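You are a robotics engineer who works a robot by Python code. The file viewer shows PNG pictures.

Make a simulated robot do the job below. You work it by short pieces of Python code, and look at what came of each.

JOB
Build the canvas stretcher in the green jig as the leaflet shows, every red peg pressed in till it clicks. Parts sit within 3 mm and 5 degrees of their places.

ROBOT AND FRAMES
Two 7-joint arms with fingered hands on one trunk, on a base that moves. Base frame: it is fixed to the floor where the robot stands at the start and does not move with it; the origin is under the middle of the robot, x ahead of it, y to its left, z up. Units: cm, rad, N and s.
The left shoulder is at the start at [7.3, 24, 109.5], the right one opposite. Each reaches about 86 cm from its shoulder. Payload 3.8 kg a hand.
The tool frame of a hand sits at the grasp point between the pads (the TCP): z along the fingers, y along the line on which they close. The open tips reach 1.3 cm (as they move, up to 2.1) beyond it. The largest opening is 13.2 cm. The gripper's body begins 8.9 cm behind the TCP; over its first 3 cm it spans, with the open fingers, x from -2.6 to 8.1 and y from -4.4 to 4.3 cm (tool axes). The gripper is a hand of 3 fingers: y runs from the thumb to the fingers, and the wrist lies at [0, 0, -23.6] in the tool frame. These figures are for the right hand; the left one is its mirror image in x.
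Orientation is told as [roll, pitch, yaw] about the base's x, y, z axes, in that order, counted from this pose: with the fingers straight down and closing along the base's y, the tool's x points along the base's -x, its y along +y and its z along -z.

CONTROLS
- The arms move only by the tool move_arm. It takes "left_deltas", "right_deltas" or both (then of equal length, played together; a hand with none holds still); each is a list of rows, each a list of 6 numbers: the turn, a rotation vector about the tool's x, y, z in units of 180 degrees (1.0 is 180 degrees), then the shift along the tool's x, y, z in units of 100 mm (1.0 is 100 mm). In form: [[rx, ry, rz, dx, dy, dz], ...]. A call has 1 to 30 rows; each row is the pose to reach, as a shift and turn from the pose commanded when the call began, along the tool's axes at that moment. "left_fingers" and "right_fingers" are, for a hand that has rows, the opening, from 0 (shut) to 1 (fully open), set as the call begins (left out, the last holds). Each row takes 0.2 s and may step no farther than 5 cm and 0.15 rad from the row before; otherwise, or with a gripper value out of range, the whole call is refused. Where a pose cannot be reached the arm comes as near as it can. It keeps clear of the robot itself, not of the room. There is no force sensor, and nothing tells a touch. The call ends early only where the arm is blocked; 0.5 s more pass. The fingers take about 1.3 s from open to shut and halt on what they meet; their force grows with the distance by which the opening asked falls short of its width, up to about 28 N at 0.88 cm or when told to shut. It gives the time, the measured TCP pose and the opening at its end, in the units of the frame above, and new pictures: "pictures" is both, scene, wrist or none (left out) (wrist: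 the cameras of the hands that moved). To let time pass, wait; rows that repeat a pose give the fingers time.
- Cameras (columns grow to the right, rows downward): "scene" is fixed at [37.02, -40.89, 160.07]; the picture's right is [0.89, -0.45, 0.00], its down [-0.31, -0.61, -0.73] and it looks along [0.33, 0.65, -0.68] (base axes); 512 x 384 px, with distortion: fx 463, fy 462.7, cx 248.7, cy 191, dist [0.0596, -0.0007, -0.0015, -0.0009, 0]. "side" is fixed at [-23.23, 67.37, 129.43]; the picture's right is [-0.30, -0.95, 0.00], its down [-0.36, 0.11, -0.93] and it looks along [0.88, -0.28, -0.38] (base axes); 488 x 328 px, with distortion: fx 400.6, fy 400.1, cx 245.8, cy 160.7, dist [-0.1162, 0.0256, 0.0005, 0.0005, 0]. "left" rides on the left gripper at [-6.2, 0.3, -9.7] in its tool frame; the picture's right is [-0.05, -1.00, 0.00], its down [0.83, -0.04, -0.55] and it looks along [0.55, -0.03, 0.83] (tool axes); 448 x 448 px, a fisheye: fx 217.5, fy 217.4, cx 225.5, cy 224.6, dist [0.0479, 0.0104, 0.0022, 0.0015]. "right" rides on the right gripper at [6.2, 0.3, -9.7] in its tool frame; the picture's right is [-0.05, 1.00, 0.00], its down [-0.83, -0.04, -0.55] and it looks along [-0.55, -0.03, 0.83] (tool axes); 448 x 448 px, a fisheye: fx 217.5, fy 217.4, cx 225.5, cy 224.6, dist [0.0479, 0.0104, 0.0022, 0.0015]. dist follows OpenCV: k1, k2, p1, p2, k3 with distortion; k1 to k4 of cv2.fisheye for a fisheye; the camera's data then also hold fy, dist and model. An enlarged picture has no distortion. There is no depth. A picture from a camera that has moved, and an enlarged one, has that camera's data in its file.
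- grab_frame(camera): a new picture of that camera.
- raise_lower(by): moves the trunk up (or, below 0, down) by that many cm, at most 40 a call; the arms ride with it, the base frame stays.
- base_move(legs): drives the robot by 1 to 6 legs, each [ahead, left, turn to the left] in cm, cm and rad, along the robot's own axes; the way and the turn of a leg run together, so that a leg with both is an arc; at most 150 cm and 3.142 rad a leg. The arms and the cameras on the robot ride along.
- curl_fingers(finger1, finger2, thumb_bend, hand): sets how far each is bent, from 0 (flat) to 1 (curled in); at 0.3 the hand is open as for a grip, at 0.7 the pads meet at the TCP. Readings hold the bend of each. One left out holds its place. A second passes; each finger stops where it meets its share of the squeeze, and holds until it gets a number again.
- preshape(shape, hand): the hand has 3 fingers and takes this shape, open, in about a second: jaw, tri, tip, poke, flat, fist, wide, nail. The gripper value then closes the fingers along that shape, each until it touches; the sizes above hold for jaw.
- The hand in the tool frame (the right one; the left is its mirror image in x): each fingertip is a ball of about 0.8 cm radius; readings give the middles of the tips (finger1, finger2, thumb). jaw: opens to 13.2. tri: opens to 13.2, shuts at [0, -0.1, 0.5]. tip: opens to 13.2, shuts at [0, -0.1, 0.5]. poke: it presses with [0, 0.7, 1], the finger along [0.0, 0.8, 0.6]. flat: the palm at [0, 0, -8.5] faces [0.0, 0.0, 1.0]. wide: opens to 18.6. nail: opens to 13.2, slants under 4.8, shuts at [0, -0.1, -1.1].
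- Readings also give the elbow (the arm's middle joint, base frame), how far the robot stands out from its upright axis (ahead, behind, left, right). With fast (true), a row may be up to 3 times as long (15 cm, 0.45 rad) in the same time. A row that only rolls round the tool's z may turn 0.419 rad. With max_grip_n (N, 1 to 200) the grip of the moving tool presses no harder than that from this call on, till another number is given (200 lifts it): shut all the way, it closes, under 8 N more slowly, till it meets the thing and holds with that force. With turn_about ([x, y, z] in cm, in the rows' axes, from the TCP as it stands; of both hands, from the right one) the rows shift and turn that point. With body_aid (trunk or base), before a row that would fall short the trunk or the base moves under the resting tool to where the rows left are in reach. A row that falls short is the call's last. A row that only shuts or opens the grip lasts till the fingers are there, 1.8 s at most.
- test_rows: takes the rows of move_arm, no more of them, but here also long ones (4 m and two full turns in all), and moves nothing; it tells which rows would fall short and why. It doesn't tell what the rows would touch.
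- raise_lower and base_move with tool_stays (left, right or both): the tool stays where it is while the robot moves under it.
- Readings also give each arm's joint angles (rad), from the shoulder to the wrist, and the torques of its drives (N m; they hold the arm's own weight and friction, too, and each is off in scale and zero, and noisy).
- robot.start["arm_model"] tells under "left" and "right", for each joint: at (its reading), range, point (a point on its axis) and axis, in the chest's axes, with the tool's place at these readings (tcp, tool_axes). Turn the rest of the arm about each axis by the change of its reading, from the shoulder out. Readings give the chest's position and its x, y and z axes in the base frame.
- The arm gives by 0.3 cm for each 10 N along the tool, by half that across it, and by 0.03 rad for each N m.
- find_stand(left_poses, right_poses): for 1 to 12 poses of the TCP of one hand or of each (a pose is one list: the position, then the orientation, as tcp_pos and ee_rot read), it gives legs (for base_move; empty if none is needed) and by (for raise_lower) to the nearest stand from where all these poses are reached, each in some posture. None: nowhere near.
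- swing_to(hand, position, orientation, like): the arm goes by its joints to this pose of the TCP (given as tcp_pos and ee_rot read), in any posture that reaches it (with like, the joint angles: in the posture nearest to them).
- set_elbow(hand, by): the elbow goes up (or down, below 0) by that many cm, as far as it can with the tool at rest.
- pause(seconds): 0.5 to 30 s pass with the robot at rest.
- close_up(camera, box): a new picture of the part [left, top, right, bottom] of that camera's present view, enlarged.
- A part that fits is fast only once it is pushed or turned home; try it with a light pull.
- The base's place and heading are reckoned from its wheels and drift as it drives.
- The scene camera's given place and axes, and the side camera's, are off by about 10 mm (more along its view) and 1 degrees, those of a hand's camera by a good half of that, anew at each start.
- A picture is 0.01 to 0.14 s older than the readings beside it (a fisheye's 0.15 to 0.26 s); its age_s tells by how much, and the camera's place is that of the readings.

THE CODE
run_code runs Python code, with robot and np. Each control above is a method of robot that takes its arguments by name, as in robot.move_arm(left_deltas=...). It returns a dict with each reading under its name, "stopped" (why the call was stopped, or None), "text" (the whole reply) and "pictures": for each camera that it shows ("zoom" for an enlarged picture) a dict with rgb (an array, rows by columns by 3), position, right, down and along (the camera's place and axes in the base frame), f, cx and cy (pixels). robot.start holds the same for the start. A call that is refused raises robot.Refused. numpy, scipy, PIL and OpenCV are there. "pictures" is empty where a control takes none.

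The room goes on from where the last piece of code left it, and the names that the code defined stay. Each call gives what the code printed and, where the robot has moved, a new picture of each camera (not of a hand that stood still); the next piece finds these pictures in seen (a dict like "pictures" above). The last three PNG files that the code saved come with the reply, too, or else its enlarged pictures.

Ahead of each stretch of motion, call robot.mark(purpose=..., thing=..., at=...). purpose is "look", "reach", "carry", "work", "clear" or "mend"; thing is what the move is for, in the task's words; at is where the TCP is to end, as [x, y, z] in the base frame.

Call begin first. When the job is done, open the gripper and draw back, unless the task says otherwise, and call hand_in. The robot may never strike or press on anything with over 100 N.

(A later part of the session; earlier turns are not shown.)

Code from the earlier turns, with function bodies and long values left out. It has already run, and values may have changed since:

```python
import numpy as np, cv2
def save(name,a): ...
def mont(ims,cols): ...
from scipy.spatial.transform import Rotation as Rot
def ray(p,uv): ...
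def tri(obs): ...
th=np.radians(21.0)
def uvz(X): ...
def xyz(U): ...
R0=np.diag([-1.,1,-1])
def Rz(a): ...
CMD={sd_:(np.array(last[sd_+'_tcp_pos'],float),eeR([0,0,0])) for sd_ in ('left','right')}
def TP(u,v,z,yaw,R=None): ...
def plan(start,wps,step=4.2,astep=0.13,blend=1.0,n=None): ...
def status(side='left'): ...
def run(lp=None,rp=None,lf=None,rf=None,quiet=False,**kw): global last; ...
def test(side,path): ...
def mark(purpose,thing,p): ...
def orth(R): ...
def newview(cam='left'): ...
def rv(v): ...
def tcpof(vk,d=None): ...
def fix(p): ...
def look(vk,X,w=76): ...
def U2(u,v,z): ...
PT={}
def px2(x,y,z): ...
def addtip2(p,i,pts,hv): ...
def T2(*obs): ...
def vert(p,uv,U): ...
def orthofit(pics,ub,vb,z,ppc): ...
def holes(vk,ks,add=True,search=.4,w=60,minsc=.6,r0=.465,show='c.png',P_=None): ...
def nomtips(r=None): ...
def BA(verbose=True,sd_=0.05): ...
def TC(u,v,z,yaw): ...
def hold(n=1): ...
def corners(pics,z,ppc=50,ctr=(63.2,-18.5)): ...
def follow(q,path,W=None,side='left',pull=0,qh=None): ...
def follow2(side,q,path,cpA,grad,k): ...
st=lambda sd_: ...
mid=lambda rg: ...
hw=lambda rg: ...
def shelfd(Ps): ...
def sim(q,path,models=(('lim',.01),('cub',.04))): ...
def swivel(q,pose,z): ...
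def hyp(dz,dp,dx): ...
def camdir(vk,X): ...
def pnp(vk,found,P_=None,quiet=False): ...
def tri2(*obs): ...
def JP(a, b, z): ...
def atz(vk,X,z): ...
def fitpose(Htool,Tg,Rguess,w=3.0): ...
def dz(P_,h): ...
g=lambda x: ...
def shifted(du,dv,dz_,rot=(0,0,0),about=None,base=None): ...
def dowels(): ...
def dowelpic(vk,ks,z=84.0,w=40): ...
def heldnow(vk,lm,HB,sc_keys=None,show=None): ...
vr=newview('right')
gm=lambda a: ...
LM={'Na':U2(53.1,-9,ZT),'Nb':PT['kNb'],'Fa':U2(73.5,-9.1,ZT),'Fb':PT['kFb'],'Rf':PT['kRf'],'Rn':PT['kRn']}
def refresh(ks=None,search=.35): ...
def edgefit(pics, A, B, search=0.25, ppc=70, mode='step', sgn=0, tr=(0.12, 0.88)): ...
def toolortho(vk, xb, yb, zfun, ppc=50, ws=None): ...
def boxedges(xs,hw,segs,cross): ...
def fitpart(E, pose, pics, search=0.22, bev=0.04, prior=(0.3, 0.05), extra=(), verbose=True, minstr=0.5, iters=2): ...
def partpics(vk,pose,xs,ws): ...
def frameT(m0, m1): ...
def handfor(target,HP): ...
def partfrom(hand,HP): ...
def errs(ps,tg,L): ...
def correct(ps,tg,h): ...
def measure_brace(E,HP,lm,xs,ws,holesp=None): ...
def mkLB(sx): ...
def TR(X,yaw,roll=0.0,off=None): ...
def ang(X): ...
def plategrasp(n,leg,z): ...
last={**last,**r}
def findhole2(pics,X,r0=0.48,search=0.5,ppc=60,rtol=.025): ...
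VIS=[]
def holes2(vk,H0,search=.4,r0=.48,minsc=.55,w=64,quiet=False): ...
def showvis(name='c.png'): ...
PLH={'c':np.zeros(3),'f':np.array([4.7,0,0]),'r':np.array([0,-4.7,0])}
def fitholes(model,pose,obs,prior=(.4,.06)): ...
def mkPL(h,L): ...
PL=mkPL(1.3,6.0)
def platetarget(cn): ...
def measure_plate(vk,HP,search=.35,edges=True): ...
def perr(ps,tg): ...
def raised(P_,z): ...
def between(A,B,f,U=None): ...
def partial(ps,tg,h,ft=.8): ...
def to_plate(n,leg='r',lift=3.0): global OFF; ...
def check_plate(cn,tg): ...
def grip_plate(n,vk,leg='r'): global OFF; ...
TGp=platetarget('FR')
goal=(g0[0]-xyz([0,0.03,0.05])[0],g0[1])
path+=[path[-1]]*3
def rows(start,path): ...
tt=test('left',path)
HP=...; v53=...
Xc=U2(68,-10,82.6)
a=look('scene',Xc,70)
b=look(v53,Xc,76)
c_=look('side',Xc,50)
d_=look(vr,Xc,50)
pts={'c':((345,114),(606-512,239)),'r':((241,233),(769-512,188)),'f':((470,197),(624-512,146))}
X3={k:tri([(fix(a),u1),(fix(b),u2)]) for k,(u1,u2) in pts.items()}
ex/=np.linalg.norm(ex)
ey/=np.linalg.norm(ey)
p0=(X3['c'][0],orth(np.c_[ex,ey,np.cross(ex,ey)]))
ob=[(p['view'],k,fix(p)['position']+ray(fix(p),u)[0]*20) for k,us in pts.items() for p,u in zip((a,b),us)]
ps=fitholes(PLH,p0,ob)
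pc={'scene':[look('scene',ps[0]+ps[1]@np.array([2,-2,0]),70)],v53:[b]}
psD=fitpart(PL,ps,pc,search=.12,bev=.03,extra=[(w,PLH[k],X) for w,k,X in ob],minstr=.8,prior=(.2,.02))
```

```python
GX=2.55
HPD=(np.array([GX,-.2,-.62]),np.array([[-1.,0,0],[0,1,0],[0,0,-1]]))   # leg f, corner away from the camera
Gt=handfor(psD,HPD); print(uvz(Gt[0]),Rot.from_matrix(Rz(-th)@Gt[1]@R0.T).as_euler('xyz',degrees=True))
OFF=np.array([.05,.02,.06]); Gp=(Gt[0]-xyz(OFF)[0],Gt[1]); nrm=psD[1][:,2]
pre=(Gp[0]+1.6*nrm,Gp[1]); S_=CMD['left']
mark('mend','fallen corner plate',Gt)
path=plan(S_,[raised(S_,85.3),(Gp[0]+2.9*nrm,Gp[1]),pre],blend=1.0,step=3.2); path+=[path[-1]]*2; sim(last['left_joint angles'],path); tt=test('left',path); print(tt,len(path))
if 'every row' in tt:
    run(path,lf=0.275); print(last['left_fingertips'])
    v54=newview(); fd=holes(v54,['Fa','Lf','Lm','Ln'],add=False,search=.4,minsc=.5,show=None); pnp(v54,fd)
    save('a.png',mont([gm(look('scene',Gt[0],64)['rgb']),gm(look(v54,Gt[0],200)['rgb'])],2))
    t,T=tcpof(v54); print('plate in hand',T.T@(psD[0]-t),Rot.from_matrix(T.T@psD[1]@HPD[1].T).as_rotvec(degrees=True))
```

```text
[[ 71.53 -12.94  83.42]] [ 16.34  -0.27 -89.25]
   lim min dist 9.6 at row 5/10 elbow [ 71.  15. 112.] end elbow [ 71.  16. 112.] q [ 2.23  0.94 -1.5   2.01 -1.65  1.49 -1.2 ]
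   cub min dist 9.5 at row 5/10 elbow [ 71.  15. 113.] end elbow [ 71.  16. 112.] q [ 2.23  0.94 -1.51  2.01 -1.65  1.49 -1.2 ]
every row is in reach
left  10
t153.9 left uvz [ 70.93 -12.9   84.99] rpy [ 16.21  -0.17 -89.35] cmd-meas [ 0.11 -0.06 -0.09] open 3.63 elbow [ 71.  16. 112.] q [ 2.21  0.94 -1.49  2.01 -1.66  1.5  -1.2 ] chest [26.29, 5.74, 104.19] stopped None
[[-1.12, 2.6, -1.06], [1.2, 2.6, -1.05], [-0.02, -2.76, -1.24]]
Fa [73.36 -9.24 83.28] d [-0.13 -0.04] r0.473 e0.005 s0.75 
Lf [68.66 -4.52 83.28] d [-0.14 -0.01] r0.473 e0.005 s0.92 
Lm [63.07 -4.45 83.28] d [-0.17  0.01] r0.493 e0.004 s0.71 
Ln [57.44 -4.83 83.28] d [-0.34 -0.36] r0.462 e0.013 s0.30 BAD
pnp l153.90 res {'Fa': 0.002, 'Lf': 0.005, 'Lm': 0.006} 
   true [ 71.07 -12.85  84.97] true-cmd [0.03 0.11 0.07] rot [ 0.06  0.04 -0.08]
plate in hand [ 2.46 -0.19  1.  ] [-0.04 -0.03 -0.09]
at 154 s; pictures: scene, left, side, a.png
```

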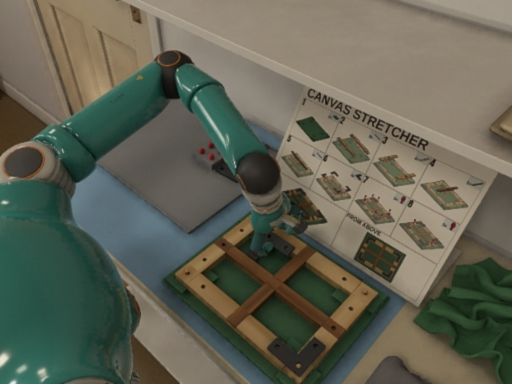

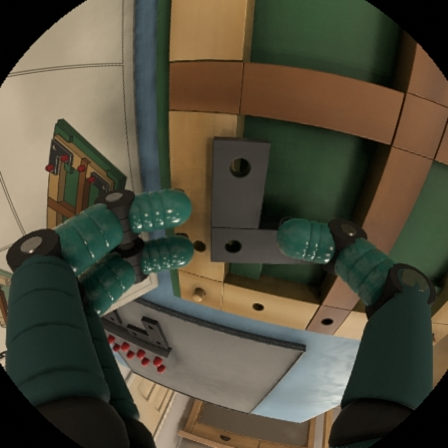

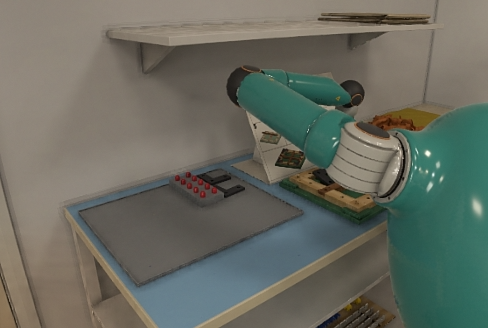

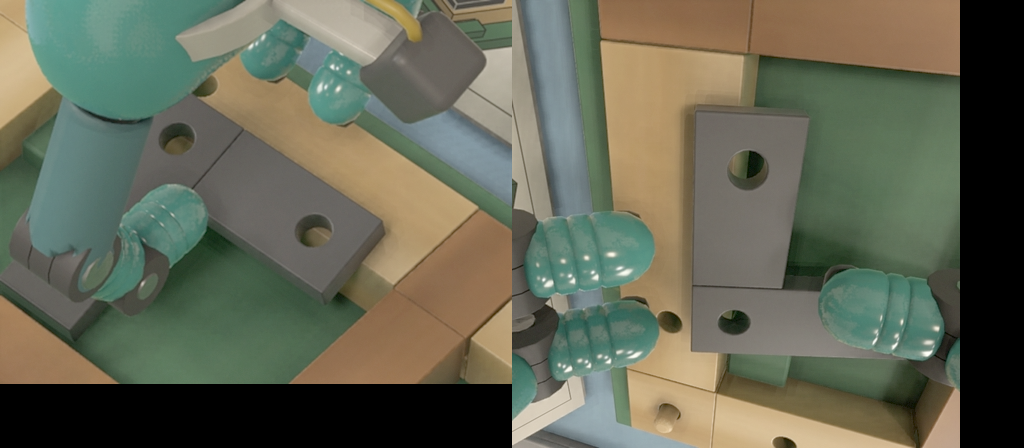

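```python
p,R=CMD['left']; Gp=(p+R@[-.06,0,1.66],R)
run(plan(CMD['left'],[Gp],n=4),quiet=True)
run(hold(5),lf=0,max_grip_n=16); print(last['left_fingertips'])
v55=newview(); fd=holes(v55,['Fa','Lf','Lm'],add=False,search=.4,minsc=.5,show=None); pnp(v55,fd)
ps,HP=measure_plate(v55,HPD,.35); VIS.clear()
save('a.png',mont([gm(look('scene',Gt[0],54)['rgb']),gm(look(v55,Gt[0],200)['rgb'])],2))
```

```text
t157.3 left uvz [ 71.57 -12.94  83.5 ] rpy [ 16.21  -0.29 -89.35] cmd-meas [-0.07 -0.09 -0.2 ] open 1.83 elbow [ 71.  16. 111.] q [ 2.18  0.93 -1.51  1.99 -1.7   1.48 -1.21] chest [26.27, 5.74, 104.2] stopped None
[[-1.21, 1.56, -1.1], [1.12, 1.65, -1.12], [0.0, -2.1, -1.18]]
Fa [73.59 -8.85 83.28] d [0.09 0.35] r0.445 e0.013 s0.21 BAD
Lf [68.73 -4.36 83.28] d [-0.06  0.15] r0.476 e0.005 s0.91 
Lm [63.13 -4.31 83.28] d [-0.11  0.16] r0.496 e0.003 s0.70 
pnp l157.30 res {'Lf': 0.003, 'Lm': 0.001} 
   true [ 71.62 -12.97  83.43] true-cmd [0.12 0.05 0.13] rot [-0.01  0.08 -0.09]
l157.30 c [ 71.16 -10.4   83.96] d [-0.06  0.02] r0.459 e0.016 s0.66 BAD
l157.30 f [ 71.29 -15.09  83.98] d [0.01 0.04] r0.505 e0.011 s0.71 
l157.30 r [ 66.84 -10.44  82.64] d [0.13 0.04] r0.480 e0.008 s0.57 BAD
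scene c [ 71.12 -10.36  83.96] d [-0.11  0.06] r0.502 e0.010 s0.29 BAD
scene f [ 71.26 -15.1   83.98] d [-0.02  0.02] r0.526 e0.014 s0.69 BAD
scene r [ 66.44 -10.88  82.64] d [-0.27 -0.39] r0.448 e0.007 s0.25 BAD
plate [ 71.23 -10.39  83.97] rot [ 16.26  -0.34 -89.31] +- [0.11 0.12 0.23] [1.68 1.71 1.5 ] res [0.]
l157.30 y+1@-1:0.00 y+1@1:0.05 y+1@2:0.01 y+1@4:0.05 x-1.3:0.00 x-1.3:0.00 x-1.3:0.00 x-1.3:0.00 y-1@1:-0.05 y-1@3:-0.00 y-1@4:0.00
scene y+1@1:-0.01 y+1@2:-0.02 y+1@4:0.00 x-1.3:-0.00 x-1.3:-0.01
part at [ 71.2  -10.38  83.96] rot [ 16.51  -0.14 -89.  ] +- [0.01 0.01 0.01] [0.24 0.22 0.15] extra 0.010666935662352994
  in hand [ 2.6  -0.22 -0.62] [-0.25  0.23 -0.29]
at 157 s; pictures: scene, left, side, a.png
```

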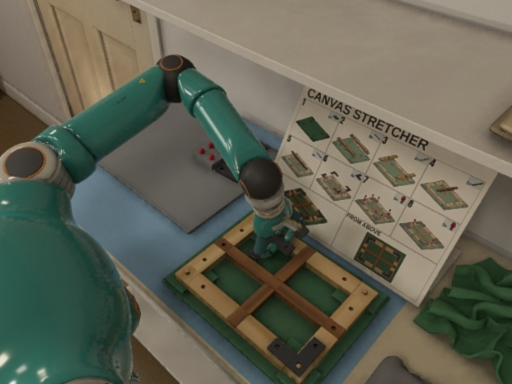

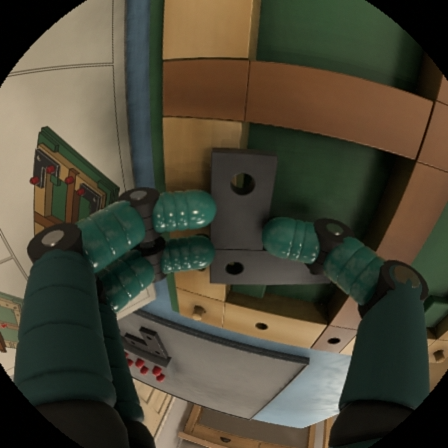

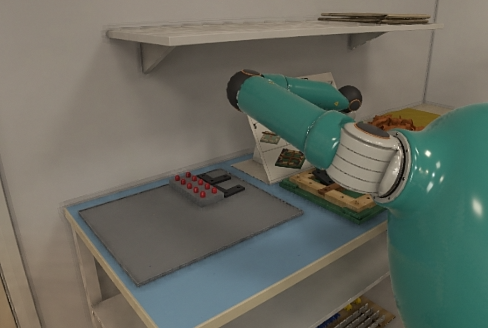

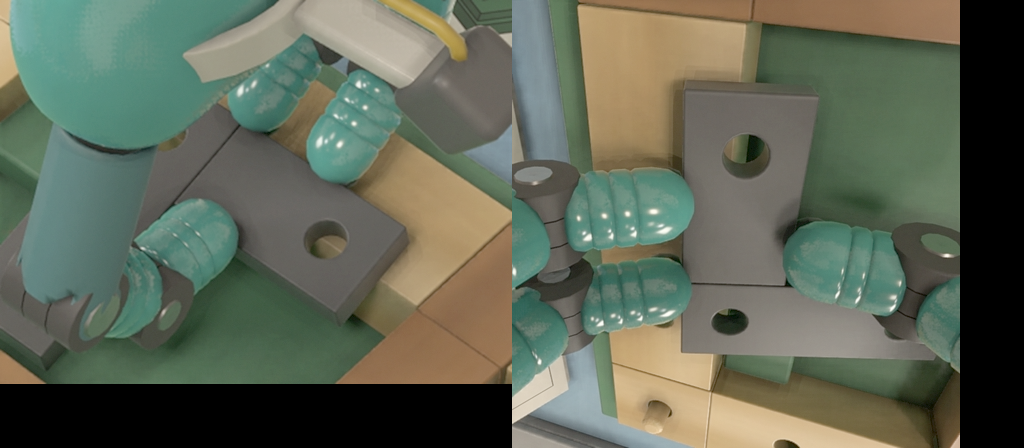

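```python
TGp=platetarget('FL'); HPg=(HP[0]+[0,0,.1],HP[1]); g0=handfor(TGp,HPg); goal=(g0[0]-xyz([.06,0.04,0.06])[0],g0[1]); print(uvz(goal[0]),Rot.from_matrix(Rz(-th)@goal[1]@R0.T).as_euler('xyz',degrees=True))
S_=CMD['left']; mark('carry','second corner plate',goal)
path=plan(S_,[between(S_,goal,.1,uvz(S_[0])[0]+[-.1,0,.6]),(S_[0]+[0,0,1.8],goal[1]),dz(goal,1.6),dz(goal,1.2)],blend=.8,step=1.5,astep=.07); path+=[path[-1]]*3; tt=test('left',path); print(tt,len(path))
if 'every row' in tt:
    run(path); print(last['left_fingertips'])
    v56=newview(); fd=holes(v56,['Lm','Ln','Na'],add=False,search=.4,minsc=.5,show=None); fd.update(holes2(v56,{k:PT[k] for k in ('P3c','P3r','P4c','P4r')},.4,.47,minsc=.75)); pnp(v56,fd)
    ps,HP=measure_plate(v56,HPg,.4); perr(ps,TGp); showvis()
    save('a.png',mont([gm(look(k,TGp[0]+TGp[1]@[2,-2,1],60)['rgb']) for k in ('scene','side')],2))
```

```text
FL fit rest [[-0.012, -0.001], [0.005, -0.005], [0.006, 0.006]] [73.5  -4.5  84.08] -89.99470413832833
[[73.65 -7.15 83.5 ]] [ -0.25  -0.23 -90.28]
every row is in reach
left  14
t160.2 left uvz [73.67 -7.04 84.84] rpy [ -0.17  -0.17 -90.5 ] cmd-meas [-0.02 -0.11 -0.14] open 1.69 elbow [ 71.  23. 111.] q [ 2.11  1.13 -1.43  1.87 -1.4   1.48 -1.59] chest [26.34, 5.92, 103.94] stopped None
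[[-1.15, 1.58, -0.98], [1.12, 1.65, -1.12], [-0.08, -2.17, -1.1]]
Lm [63.08 -4.34 83.28] d [-0.16  0.12] r0.482 e0.006 s0.77 
Ln [57.56 -4.32 83.28] d [-0.22  0.14] r0.479 e0.004 s0.90 
Na [53.52 -8.65 83.28] d [0.47 0.46] r0.428 e0.000 s0.00 BAD
l160.20 P3c [81.74 15.   81.41] d [-0.04  0.11] r0.464 e0.006 s0.95 
l160.20 P3r [82.18 10.29 81.41] d [-0.04  0.09] r0.467 e0.005 s0.95 
l160.20 P4c [90.13 13.03 81.41] d [-0.41 -0.45] r0.443 e0.010 s0.29 BAD
l160.20 P4r [90.77  9.02 81.41] d [0.21 0.23] r0.443 e0.009 s0.35 BAD
pnp l160.20 res {'Lm': 0.0, 'Ln': 0.004, 'P3c': 0.005, 'P3r': 0.006} 
   true [73.75 -7.08 84.78] true-cmd [0.1  0.06 0.08] rot [ 0.09 -0.17 -0.14]
l160.20 c [73.5  -4.39 85.3 ] d [-0.05  0.09] r0.493 e0.005 s0.73 
l160.20 f [73.48 -9.18 85.29] d [-0.05  0.01] r0.493 e0.004 s0.86 
l160.20 r [68.88 -4.39 85.29] d [0.03 0.08] r0.425 e0.006 s0.43 BAD
scene c [73.52 -4.42 85.3 ] d [-0.02  0.06] r0.495 e0.010 s0.40 BAD
scene f [73.47 -9.16 85.29] d [-0.06  0.02] r0.475 e0.003 s0.91 
scene r [68.77 -4.45 85.29] d [-0.08  0.02] r0.470 e0.005 s0.74 
plate [73.5  -4.46 85.36] rot [  1.51   1.1  -90.3 ] +- [0.01 0.01 0.02] [0.37 0.4  0.22] res [0.   0.01 0.01 0.01]
l160.20 y+1@-1:-0.01 y+1@1:0.02 y+1@2:-0.03 y+1@4:0.00 x-1.3:-0.01 x-1.3:-0.00 x-1.3:0.00 x-1.3:0.01 y-1@3:0.01 y-1@4:0.00
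scene y+1@-1:0.00 y+1@1:0.00 y+1@2:-0.01 y+1@4:-0.02 x-1.3:0.01 x-1.3:0.01
part at [73.51 -4.46 85.35] rot [  1.64   0.92 -90.27] +- [0.01 0.01 0.01] [0.19 0.17 0.1 ] extra 0.015909831709713274
  in hand [ 2.62 -0.26 -0.58] [-1.47  0.84  0.15]
  errors {'c': [0.01, 0.05, 1.28], 'f': [-0.02, 0.05, 1.2], 'r': [0.01, 0.07, 1.14]} rot [ 0.92 -1.65 -0.29]
at 160 s; pictures: scene, left, side, c.png, a.png
```

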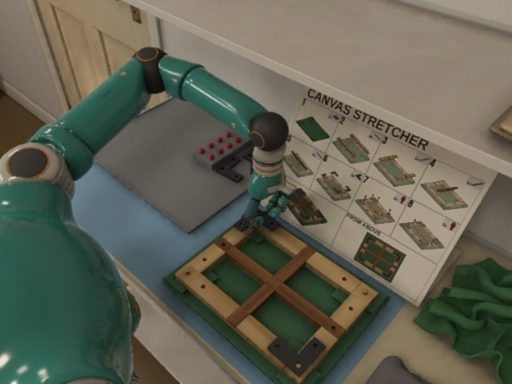

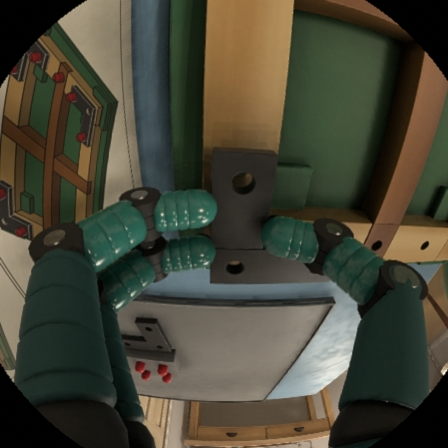

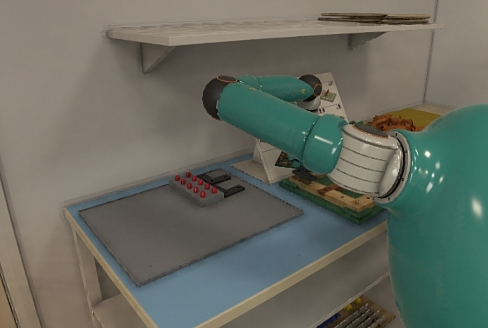

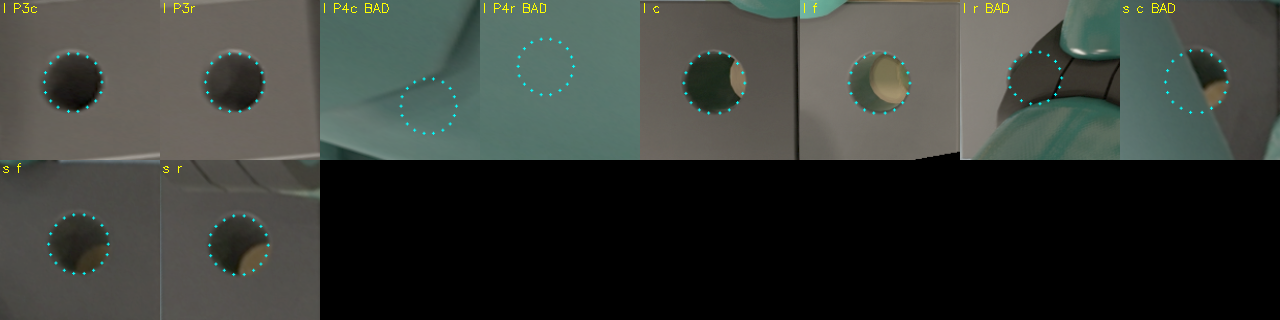

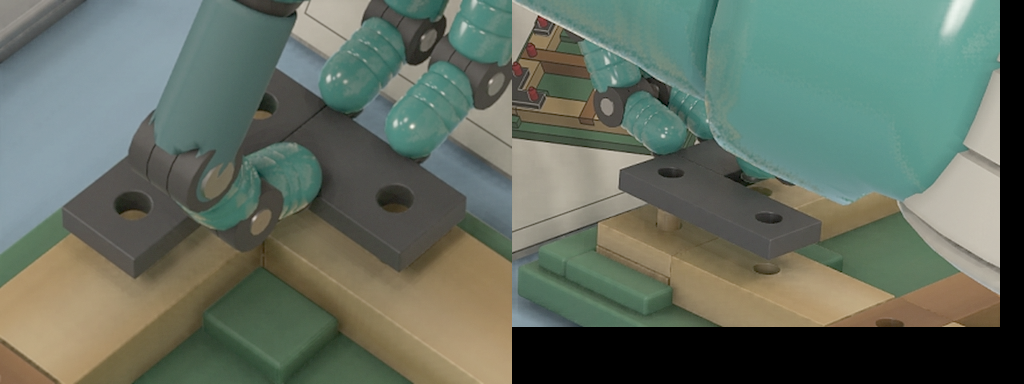

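```python
def partial(ps,tg,h,ft=.8,g=.7):
    e=Rot.from_matrix(tg[1]@ps[1].T).as_rotvec(); e[:2]*=ft; Q=rv(e); p,R=CMD['left']; d=tg[0]-ps[0]; n=np.linalg.norm(d[:2])
    d[:2]*=max(g,(n-.05)/max(n,1e-6)); return (ps[0]+d+[0,0,h]+Q@(p-ps[0]),Q@R)
def lower_plate(ps,TGp,nm):
    mark('work',nm,partial(ps,TGp,0))
    A_=partial(ps,TGp,1.05)
    run([A_,A_,dz(A_,-.15),dz(A_,-.35),dz(A_,-.6),dz(A_,-.85),dz(A_,-1.07),dz(A_,-1.12)])
lower_plate(ps,TGp,'second corner plate')
v57=newview(); fd=holes(v57,['Lm','Ln'],add=False,search=.4,minsc=.5,show=None); fd.update(holes2(v57,{k:PT[k] for k in ('P3c','P3r')},.4,.47,minsc=.75)); pnp(v57,fd)
ps,HP=measure_plate(v57,HP); perr(ps,TGp); showvis()
save('a.png',mont([gm(look(k,TGp[0]+TGp[1]@[2,-2,0],60)['rgb']) for k in ('scene','side')],2))
```

```text
t162.0 left uvz [73.85 -7.14 83.53] rpy [ -1.6   -0.92 -89.98] cmd-meas [-0.2  -0.05 -0.14] open 1.69 elbow [ 71.  23. 110.] q [ 2.08  1.13 -1.43  1.86 -1.4   1.46 -1.6 ] chest [26.34, 5.92, 103.94] stopped None
Lm [63.28 -4.43 83.28] d [0.03 0.04] r0.490 e0.001 s0.49 BAD
Ln [57.8  -4.43 83.28] d [0.02 0.03] r0.472 e0.004 s0.90 
l162.00 P3c [81.76 14.68 81.41] d [-0.01 -0.21] r0.458 e0.006 s0.94 
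l162.00 P3r [82.2  10.04 81.41] d [-0.01 -0.16] r0.461 e0.005 s0.95 
pnp l162.00 res {'Ln': 0.003, 'P3c': 0.002, 'P3r': 0.004} 
   true [73.81 -7.15 83.56] true-cmd [0.17 0.03 0.17] rot [ 0.16 -0.09  0.03]
l162.00 c [73.56 -4.52 84.1 ] d [-0.01  0.  ] r0.490 e0.003 s0.92 
l162.00 f [73.57 -9.23 84.08] d [-0.01 -0.01] r0.494 e0.003 s0.92 
l162.00 r [68.89 -4.43 84.08] d [0.03 0.1 ] r0.425 e0.006 s0.42 BAD
scene c [73.58 -4.56 84.1 ] d [ 0.02 -0.04] r0.457 e0.008 s0.45 BAD
scene f [73.58 -9.24 84.08] d [ 0.01 -0.02] r0.468 e0.005 s0.88 
scene r [68.86 -4.54 84.08] d [-0.   -0.01] r0.472 e0.005 s0.84 
plate [73.56 -4.54 84.13] rot [  0.44   0.33 -89.91] +- [0.01 0.01 0.02] [0.35 0.37 0.2 ] res [0.   0.   0.01 0.01]
l162.00 y+1@-1:-0.01 y+1@1:0.03 y+1@2:-0.07 y+1@4:-0.02 x-1.3:-0.01 x-1.3:-0.01 x-1.3:-0.00 x-1.3:0.01 y-1@1:0.02 y-1@3:0.01 y-1@4:0.00
scene y+1@-1:0.00 y+1@1:0.01 y+1@2:-0.04 y+1@4:-0.02 x-1.3:0.02 x-1.3:0.03
part at [73.56 -4.54 84.11] rot [  0.2    0.29 -89.74] +- [0.01 0.01 0.01] [0.17 0.18 0.11] extra 0.01333517478446522
  in hand [ 2.61 -0.26 -0.59] [ 0.05  0.04 -0.09]
  errors {'c': [0.06, -0.03, 0.04], 'f': [0.08, -0.03, 0.01], 'r': [0.06, -0.05, 0.02]} rot [ 0.29 -0.2   0.26]
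at 162 s; pictures: scene, left, side, c.png, a.png
```

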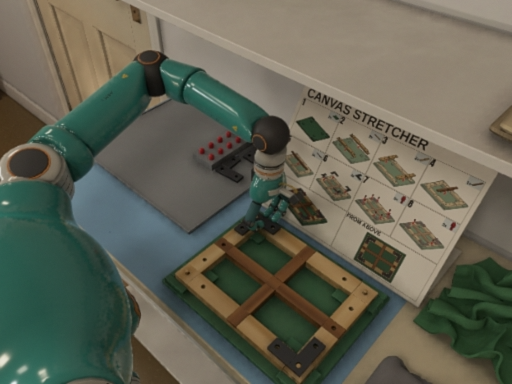

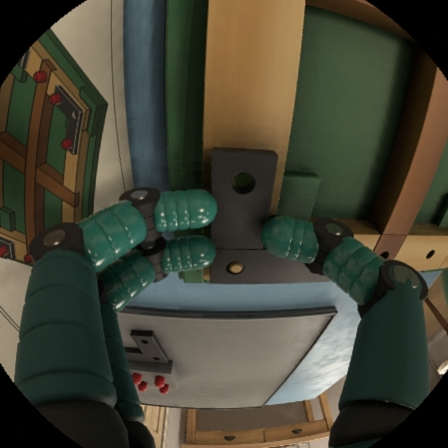

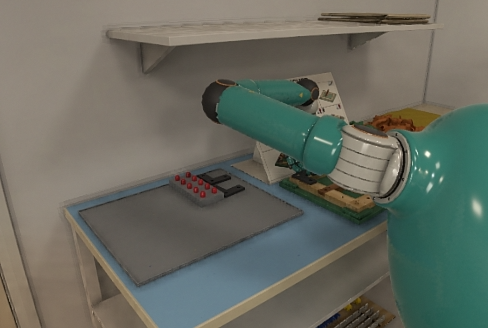

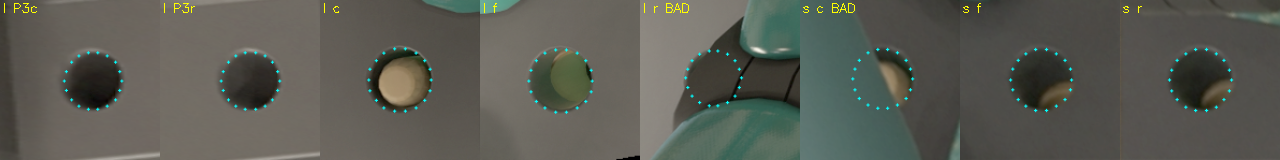

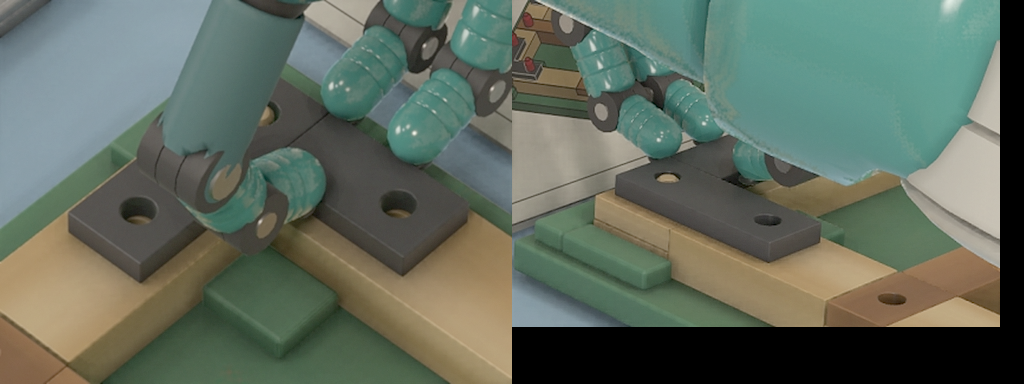

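```python
import inspect
status()
```

```text
t162.0 left uvz [73.85 -7.14 83.53] rpy [ -1.6   -0.92 -89.98] cmd-meas [-0.2  -0.05 -0.14] open 1.69 elbow [ 71.  23. 110.] q [ 2.08  1.13 -1.43  1.86 -1.4   1.46 -1.6 ] chest [26.34, 5.92, 103.94] stopped None
at 162 s; pictures: none, as the robot has not moved
```

```python
print(PLH); perr(ps,TGp); print(HP, OFF)
print({k:uvz(v)[0].round(2).tolist() for k,v in PT.items() if k[0]=='P'})
```

```text
{'c': array([0., 0., 0.]), 'f': array([4.7, 0. , 0. ]), 'r': array([ 0. , -4.7,  0. ])}
  errors {'c': [0.06, -0.03, 0.04], 'f': [0.08, -0.03, 0.01], 'r': [0.06, -0.05, 0.02]} rot [ 0.29 -0.2   0.26]
(array([ 2.61, -0.26, -0.59]), array([[-1.  ,  0.  , -0.02],
       [ 0.  ,  1.  , -0.03],
       [ 0.02, -0.03, -1.  ]])) [0.05 0.02 0.06]
{'P1c': [64.25, 12.87, 81.41], 'P1r': [64.19, 8.17, 81.41], 'P1f': [68.95, 12.81, 81.41], 'P2c': [73.31, 13.47, 81.41], 'P2r': [73.31, 8.76, 81.41], 'P2f': [78.02, 13.47, 81.41], 'P3c': [81.77, 14.88, 81.41], 'P3r': [82.22, 10.21, 81.41], 'P3f': [86.46, 15.32, 81.41], 'P4c': [90.55, 13.48, 81.41], 'P4r': [90.55, 8.79, 81.41], 'P4f': [95.25, 13.49, 81.41], 'P1c_old': [64.19, 14.91, 81.41], 'P1r_old': [64.3, 10.21, 81.41], 'P1f_old': [68.89, 15.02, 81.41]}
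at 162 s; pictures: none, as the robot has not moved
```

```python
mark('work','corner plate 2 on the far-left dowel',CMD['left'])
A_=shifted(-.055,.03,0.02,(0,0,-.2),about=ps[0])
run([A_,A_])
vk=newview(); 
found=holes(vk,['Lm','Ln','Fb','Na'],add=False,P_=LM,show=False) if False else None
print(vk, [ (k,uvz(v)[0].round(2).tolist()) for k,v in LM.items()])
```

```text
t162.5 left uvz [73.65 -7.19 83.55] rpy [ -1.6   -0.92 -89.98] cmd-meas [-0.08  0.04 -0.14] open 1.69 elbow [ 71.  23. 110.] q [ 2.08  1.13 -1.43  1.86 -1.4   1.45 -1.59] chest [26.34, 5.92, 103.93] stopped None
l162.50 [('Na', [53.06, -9.12, 83.28]), ('Nb', [52.99, -28.14, 83.28]), ('Fa', [73.5, -9.2, 83.28]), ('Fb', [73.44, -28.22, 83.28]), ('Rf', [68.7, -32.93, 83.28]), ('Rn', [57.68, -32.89, 83.28]), ('Lf', [68.79, -4.51, 83.28]), ('Ln', [57.78, -4.46, 83.28]), ('Lm', [63.24, -4.46, 83.28]), ('Rm', [63.19, -32.9, 83.28]), ('NRc', [53.03, -32.77, 84.08]), ('NRf', [53.06, -28.07, 84.08]), ('NRr', [57.74, -32.8, 84.08])]
at 163 s; pictures: scene, side
```

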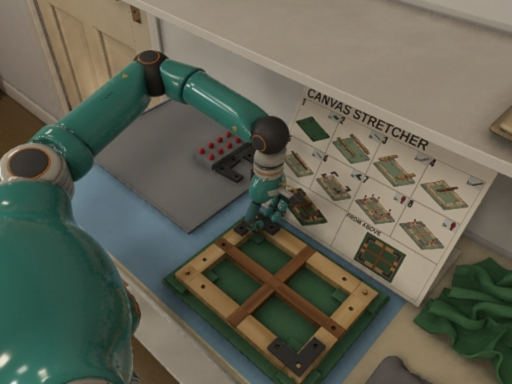

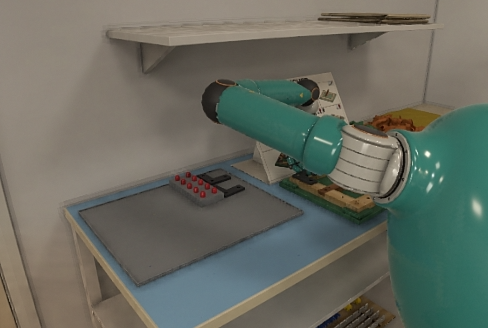

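```python
VIS.clear()
found=holes2(vk,{k:LM[k] for k in ['Lm','Ln','Na','Fb','Rf']},.4,.465,.6)
print(found.keys())
if found: pnp(vk,found,LM)
ps,HPn=measure_plate(vk,HP,search=.3,edges=False); perr(ps,TGp); showvis()
```

```text
l162.50 Lm [63.02 -4.43 83.28] d [-0.22  0.04] r0.495 e0.002 s0.57 BAD
l162.50 Ln [57.51 -4.43 83.28] d [-0.26  0.03] r0.474 e0.004 s0.99 
dict_keys(['Ln'])
pnp l162.50 res {'Ln': 0.002} 
   true [73.68 -7.14 83.45] true-cmd [0.1  0.02 0.04] rot [ 0.03 -0.02  0.1 ]
l162.50 c [73.43 -4.51 84.  ] d [-0.    0.01] r0.490 e0.003 s0.91 
l162.50 f [73.44 -9.22 83.99] d [-0.01  0.  ] r0.493 e0.003 s0.92 
l162.50 r [68.78 -4.43 83.99] d [0.04 0.1 ] r0.425 e0.007 s0.40 BAD
scene c [73.51 -4.49 84.  ] d [0.07 0.03] r0.472 e0.008 s0.46 BAD
scene f [73.51 -9.19 83.99] d [0.06 0.03] r0.468 e0.005 s0.87 
scene r [68.78 -4.48 83.99] d [0.04 0.05] r0.472 e0.003 s0.87 
plate [73.44 -4.54 84.03] rot [ -0.51  -0.48 -89.97] +- [0.01 0.01 0.02] [0.36 0.4  0.23] res [0.   0.01 0.01 0.01]
  in hand [ 2.59 -0.26 -0.62] [ 0.63 -0.64  0.11]
  errors {'c': [-0.06, -0.04, -0.04], 'f': [-0.06, -0.04, -0.01], 'r': [-0.06, -0.04, -0.0]} rot [-0.48  0.51  0.02]
at 163 s; pictures: c.png
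```

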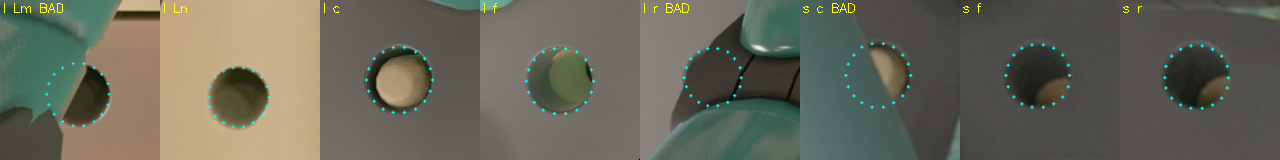

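```python
def plategrasp(n,leg,z):
    e=PT['P%d%s'%(n,leg)]-PT['P%dc'%n]; e[2]=0; e/=np.linalg.norm(e); X=PT['P%dc'%n]+2.55*e; X[2]=z
    return X,(ang(e) if leg=='f' else ang(e)+180)
def to_plate(n,leg='r',via=None,go=True):
    global OFF
    S_=CMD['left']; OFF=np.array([0.05,0.03,0.05]); X,yw=plategrasp(n,leg,82.2); Gp=TR(X,yw,1.0); Gp=(Gp[0]+Gp[1]@[0,.2,0],Gp[1])
    wp=[raised(S_,86.2)]+(via or [])+[raised(Gp,85.5),Gp]
    path=plan(S_,wp,blend=1.3); path+=[path[-1]]*2; sim(last['left_joint angles'],path); tt=test('left',path); print(tt,len(path))
    if not go: return path
    if 'every row' not in tt: raise RuntimeError('reach')
    mark('reach','corner plate %d'%n,dz(Gp,-1.4)); run(path)
path=to_plate(3,via=[TP(71,-2,86.3,-20),TP(74,6,86.3,50)],go=False)
for p in path: print(uvz(p[0])[0].round(1), uvz(p[0]+p[1]@np.array([-8.1,0,-9.7]))[0].round(1))
```

```text
lim min dist 9.9 at row 13/30 elbow [ 68.  30. 113.] end elbow [ 64.  36. 111.] q [ 1.99  1.58 -1.53  1.81 -1.38  1.39  1.12]
   cub min dist 10.0 at row 11/30 elbow [ 68.  29. 112.] end elbow [ 64.  36. 110.] q [ 1.95  1.58 -1.47  1.81 -1.39  1.4   1.12]
every row is in reach
left  30
[73.6 -7.1 85.1] [ 73.9 -15.   95. ]
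[73.4 -6.7 86.2] [ 74.4 -14.6  96. ]
[73.1 -6.2 86.2] [ 75.2 -13.9  96. ]
[72.8 -5.6 86.2] [ 75.9 -13.   96. ]
[72.5 -5.1 86.2] [ 76.5 -12.1  96. ]
[72.3 -4.5 86.3] [ 77.1 -11.   96. ]
[72.  -4.  86.3] [77.6 -9.8 96. ]
[71.7 -3.4 86.3] [78.  -8.5 96. ]
[71.4 -2.9 86.3] [78.3 -7.1 96. ]
[71.2 -2.3 86.3] [78.6 -5.7 96. ]
[71.1 -1.6 86.3] [78.9 -4.  96. ]
[71.4 -0.8 86.3] [79.4 -2.2 96. ]
[71.8  0.  86.3] [79.9 -0.3 96. ]
[72.1  0.9 86.3] [80.2  1.6 96. ]
[72.4  1.7 86.3] [80.3  3.5 96. ]
[72.7  2.6 86.3] [80.3  5.4 96. ]
[73.   3.4 86.3] [80.2  7.2 96. ]
[73.4  4.3 86.3] [80.  9. 96.]
[73.7  5.1 86.3] [79.6 10.6 96. ]
[74.1  6.  86.3] [79.4 12.2 96. ]
[75.3  7.  86.2] [79.7 13.8 95.9]
[76.5  8.1 86. ] [80.  15.4 95.7]
[77.8  9.1 85.9] [80.4 16.8 95.6]
[79.1 10.1 85.8] [80.6 18.1 95.5]
[80.4 11.2 85.6] [80.9 19.3 95.3]
[81.5 12.1 85.1] [81.1 20.2 94.8]
[81.7 12.3 83.1] [81.2 20.4 92.8]
[81.8 12.3 82.2] [81.2 20.4 91.9]
[81.8 12.3 82.2] [81.2 20.4 91.9]
[81.8 12.3 82.2] [81.2 20.4 91.9]
at 163 s; pictures: scene, side
```

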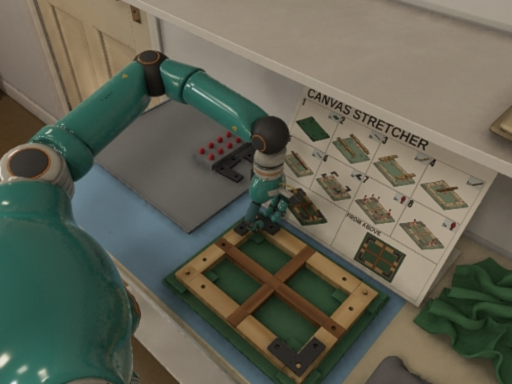

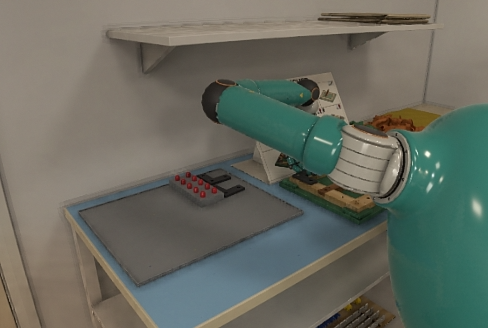

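```python
mark('clear','corner plate 2',raised(CMD['left'],86.2))
run(hold(2),lf=0.28,quiet=True); print(last['left_opening'])
to_plate(3,via=[TP(74.5,1.5,86.3,0)])
VIS.clear(); f=check_plate('FL',TGp)
vk=newview(); 
found=holes2(vk,{k:PT[k] for k in ['P3c','P3f','P3r','P4c','P4f','P4r']},.5,.485,.6); showvis()
```

```text
3.6
   lim min dist 10.1 at row 12/30 elbow [ 68.  30. 112.] end elbow [ 64.  36. 111.] q [ 1.99  1.58 -1.52  1.81 -1.38  1.39  1.12]
   cub min dist 10.2 at row 12/30 elbow [ 68.  30. 112.] end elbow [ 64.  36. 110.] q [ 1.95  1.58 -1.48  1.81 -1.39  1.4   1.12]
every row is in reach
left  30
t170.2 left uvz [81.8  12.32 82.23] rpy [ 0.92  0.   95.2 ] cmd-meas [-0.04 -0.03 -0.08] open 3.6 elbow [ 64.  36. 112.] q [ 2.08  1.58 -1.63  1.81 -1.36  1.36  1.1 ] chest [26.34, 5.92, 103.95] stopped None
scene c [73.44 -4.53 84.08] d [-0.06 -0.03] r0.483 e0.005 s0.76 
scene f [73.43 -9.23 84.08] d [-0.07 -0.03] r0.471 e0.005 s0.96 
scene r [68.71 -4.54 84.08] d [-0.09 -0.04] r0.471 e0.004 s0.91 
l170.20 P3c [81.72 14.86 81.41] d [-0.05 -0.02] r0.477 e0.004 s0.83 
l170.20 P3f [86.41 15.29 81.41] d [-0.05 -0.02] r0.471 e0.004 s0.86 
l170.20 P3r [82.15 10.18 81.41] d [-0.06 -0.03] r0.474 e0.005 s0.93 
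l170.20 P4c [90.5  13.45 81.41] d [-0.05 -0.04] r0.467 e0.004 s0.98 
l170.20 P4f [95.22 13.44 81.41] d [-0.03 -0.06] r0.462 e0.006 s1.00 
l170.20 P4r [90.06  8.77 81.41] d [-0.49 -0.01] r0.449 e0.013 s0.32 BAD
at 170 s; pictures: scene, left, side, c.png
```

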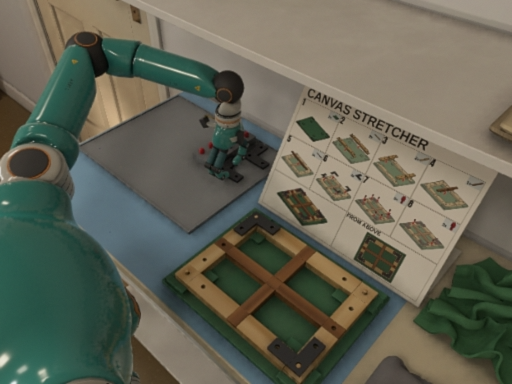

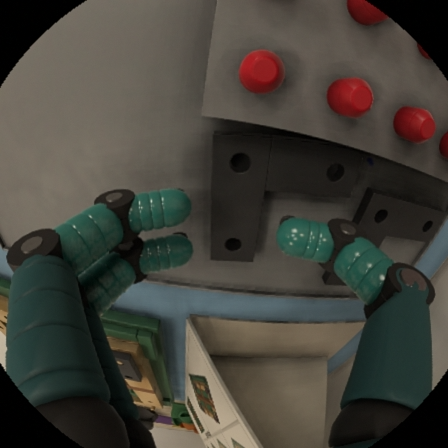

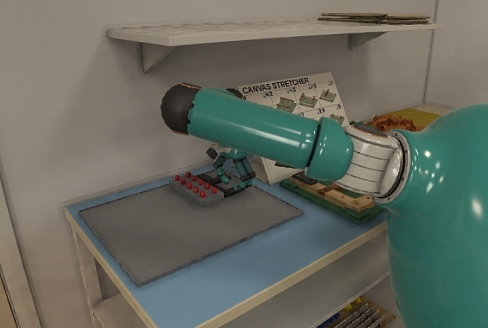

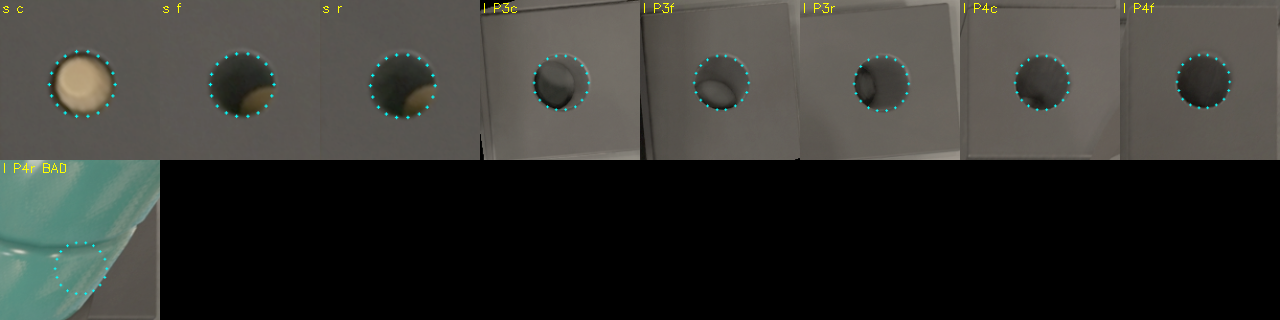

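```python
found.pop('P4r',None); pnp(vk,found); v58=vk
pics=[look(vk,U2(u,v,84.0),w=110) for u,v in [(81.9,18.6),(85.2,18.6),(88.6,18.6),(92,18.6),(85.2,22.2),(88.6,22.2)]]
save('c.png',mont([cv2.resize(p['rgb'],(400,400)) for p in pics],3))
```

```text
pnp l170.20 res {'P3c': 0.003, 'P3f': 0.005, 'P3r': 0.004, 'P4c': 0.005, 'P4f': 0.006} 
   true [81.86 12.34 82.22] true-cmd [0.09 0.04 0.07] rot [ 0.02 -0.05 -0.08]
at 170 s; pictures: c.png
```

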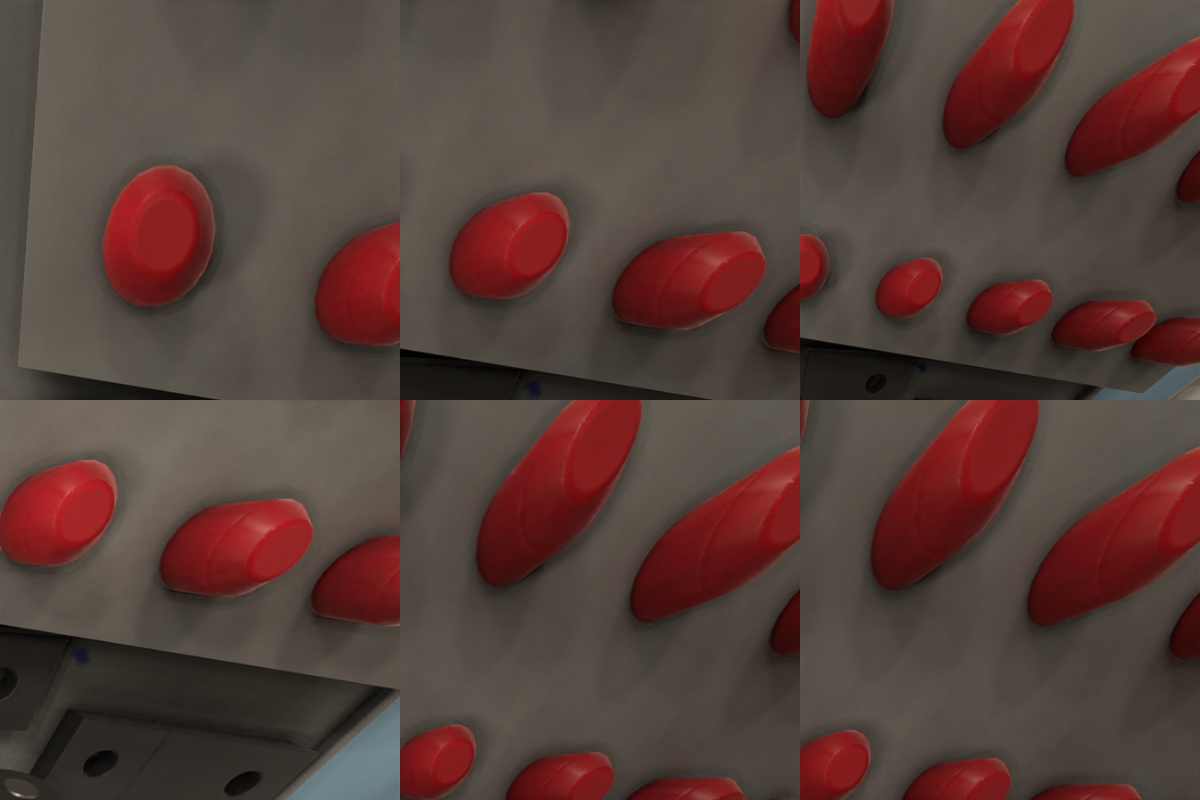

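```python
PEGV={v58:pics+[look(vk,U2(u,18.6,83.6),w=76) for u in (81.9,85.2,88.6,91.9,95.2)]}
def grip_plate(n,vk,leg='r'):
    global OFF
    OFF=uvz(tcpof(vk)[0]-CMD['left'][0])[0]; OFF[2]=.07
    X,yw=plategrasp(n,leg,80.79); Gp=TR(X,yw,1.0); Gp=(Gp[0]+Gp[1]@[0,.2,0],Gp[1])
    run(plan(CMD['left'],[Gp],n=4),quiet=True)
    run(hold(5),lf=0,max_grip_n=16); print(last['left_fingertips'])
    if not 1.5<last['left_opening']<2.2: raise RuntimeError('grip')
    mark('carry','corner plate %d'%n,dz(Gp,3.2))
    run([dz(Gp,.4),dz(Gp,1.2),dz(Gp,2.0),dz(Gp,2.8),dz(Gp,3.2)]); print(last['left_fingertips'])
    e=PT['P%df'%n]-PT['P%dc'%n]; vk=newview(); t,T=tcpof(vk)
    c=PT['P%dc'%n]+[0,0,3.2]; return vk,(T.T@(c-t),T.T@Rz(np.arctan2(e[1],e[0])))
vk,HP=grip_plate(3,vk); print(HP)
```

```text
t173.4 left uvz [81.75 12.31 80.96] rpy [ 0.86  0.   95.2 ] cmd-meas [-0.03 -0.03 -0.24] open 1.66 elbow [ 65.  36. 111.] q [ 2.05  1.58 -1.63  1.82 -1.38  1.33  1.11] chest [26.33, 5.91, 103.95] stopped None
[[-1.21, 1.47, -0.89], [1.2, 1.46, -1.02], [-0.04, -2.09, -1.12]]
t174.8 left uvz [81.69 12.45 84.14] rpy [ 0.92  0.11 95.2 ] cmd-meas [ 0.03 -0.17 -0.22] open 1.65 elbow [ 64.  36. 112.] q [ 2.09  1.6  -1.59  1.81 -1.34  1.41  1.1 ] chest [26.34, 5.92, 103.95] stopped None
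[[-1.21, 1.47, -0.89], [1.2, 1.46, -1.02], [-0.04, -2.09, -1.12]]
(array([-2.41, -0.3 , -0.48]), array([[-0.  , -1.  ,  0.  ],
       [-1.  ,  0.  ,  0.02],
       [-0.02, -0.  , -1.  ]]))
at 175 s; pictures: scene, left, side, 1132_zoom.png, 1133_zoom.png, 1134_zoom.png
```

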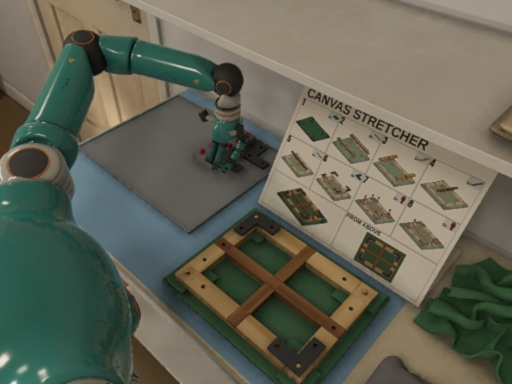

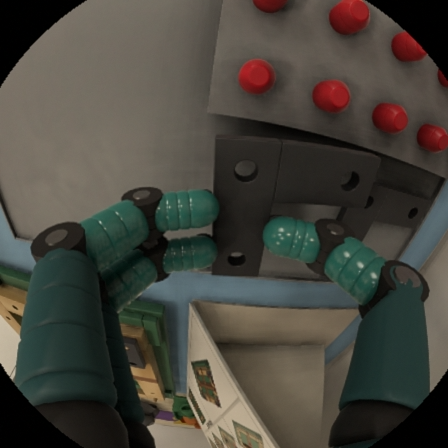

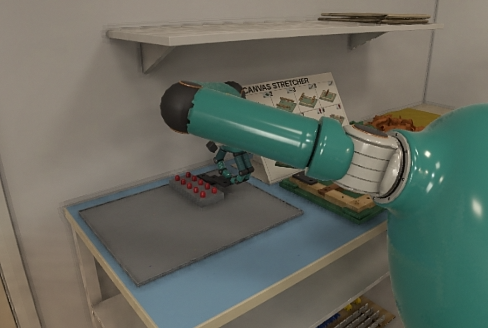

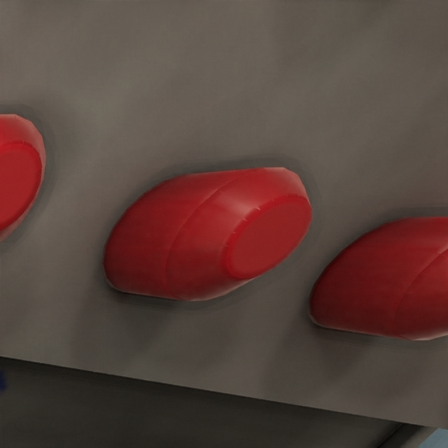

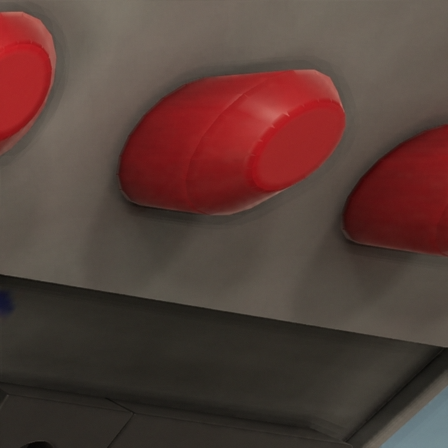

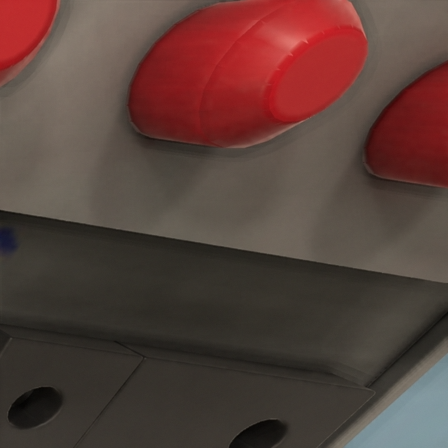

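```python
VIS.clear(); v59=vk
PEGV[vk]=[look(vk,U2(u,v,83.6),w=76) for v in (18.6,22.2) for u in (81.9,85.2,88.6,91.9,95.2)]
found=holes2(vk,{k:PT[k] for k in ['P4c','P4f']},.4,.47,.55)
ps,HP=measure_plate(vk,HP,search=.6); showvis()
```

```text
l174.80 P4c [90.59 13.5  81.41] d [0.04 0.01] r0.476 e0.002 s0.64 
l174.80 P4f [95.36 13.51 81.41] d [0.1  0.01] r0.468 e0.004 s1.00 
l174.80 c [81.78 15.09 84.61] d [0.01 0.21] r0.471 e0.004 s0.34 BAD
l174.80 f [86.41 15.55 84.61] d [-0.05  0.23] r0.471 e0.005 s0.73 
l174.80 r [82.19 10.4  84.61] d [-0.01  0.19] r0.477 e0.006 s0.71 
scene c [81.3  14.58 84.61] d [-0.47 -0.3 ] r0.432 e0.008 s0.24 BAD
scene f [86.41 15.26 84.61] d [-0.05 -0.05] r0.456 e0.005 s0.73 
scene r [82.21 10.2  84.61] d [ 0.   -0.01] r0.460 e0.007 s0.96 
plate [81.84 14.97 84.49] rot [-0.16  0.58  5.42] +- [0.02 0.02 0.1 ] [0.58 1.61 0.27] res [0.08 0.07 0.03 0.01]
l174.80 x-1.3:0.01 x-1.3:-0.02 x-1.3:-0.04 x-1.3:-0.06 x6.0:-0.04 x6.0:-0.05 y-1@-1:0.01 y-1@0:0.01 y-1@1:-0.00 y-1@3:0.01 y-1@4:0.03 x1.3:0.00 x1.3:0.01 x1.3:0.01
scene y+1@-1:-0.00 y+1@2:0.05 y+1@4:0.01 x6.0:-0.04 x1.3:-0.01 x1.3:-0.01 x1.3:-0.02
part at [81.83 15.07 84.51] rot [-1.04  0.94  4.56] +- [0.01 0.01 0.01] [0.2  0.26 0.14] extra 0.10700337994312292
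  in hand [-2.6  -0.37 -0.38] [-0.95  1.03  0.76]
at 175 s; pictures: c.png
```

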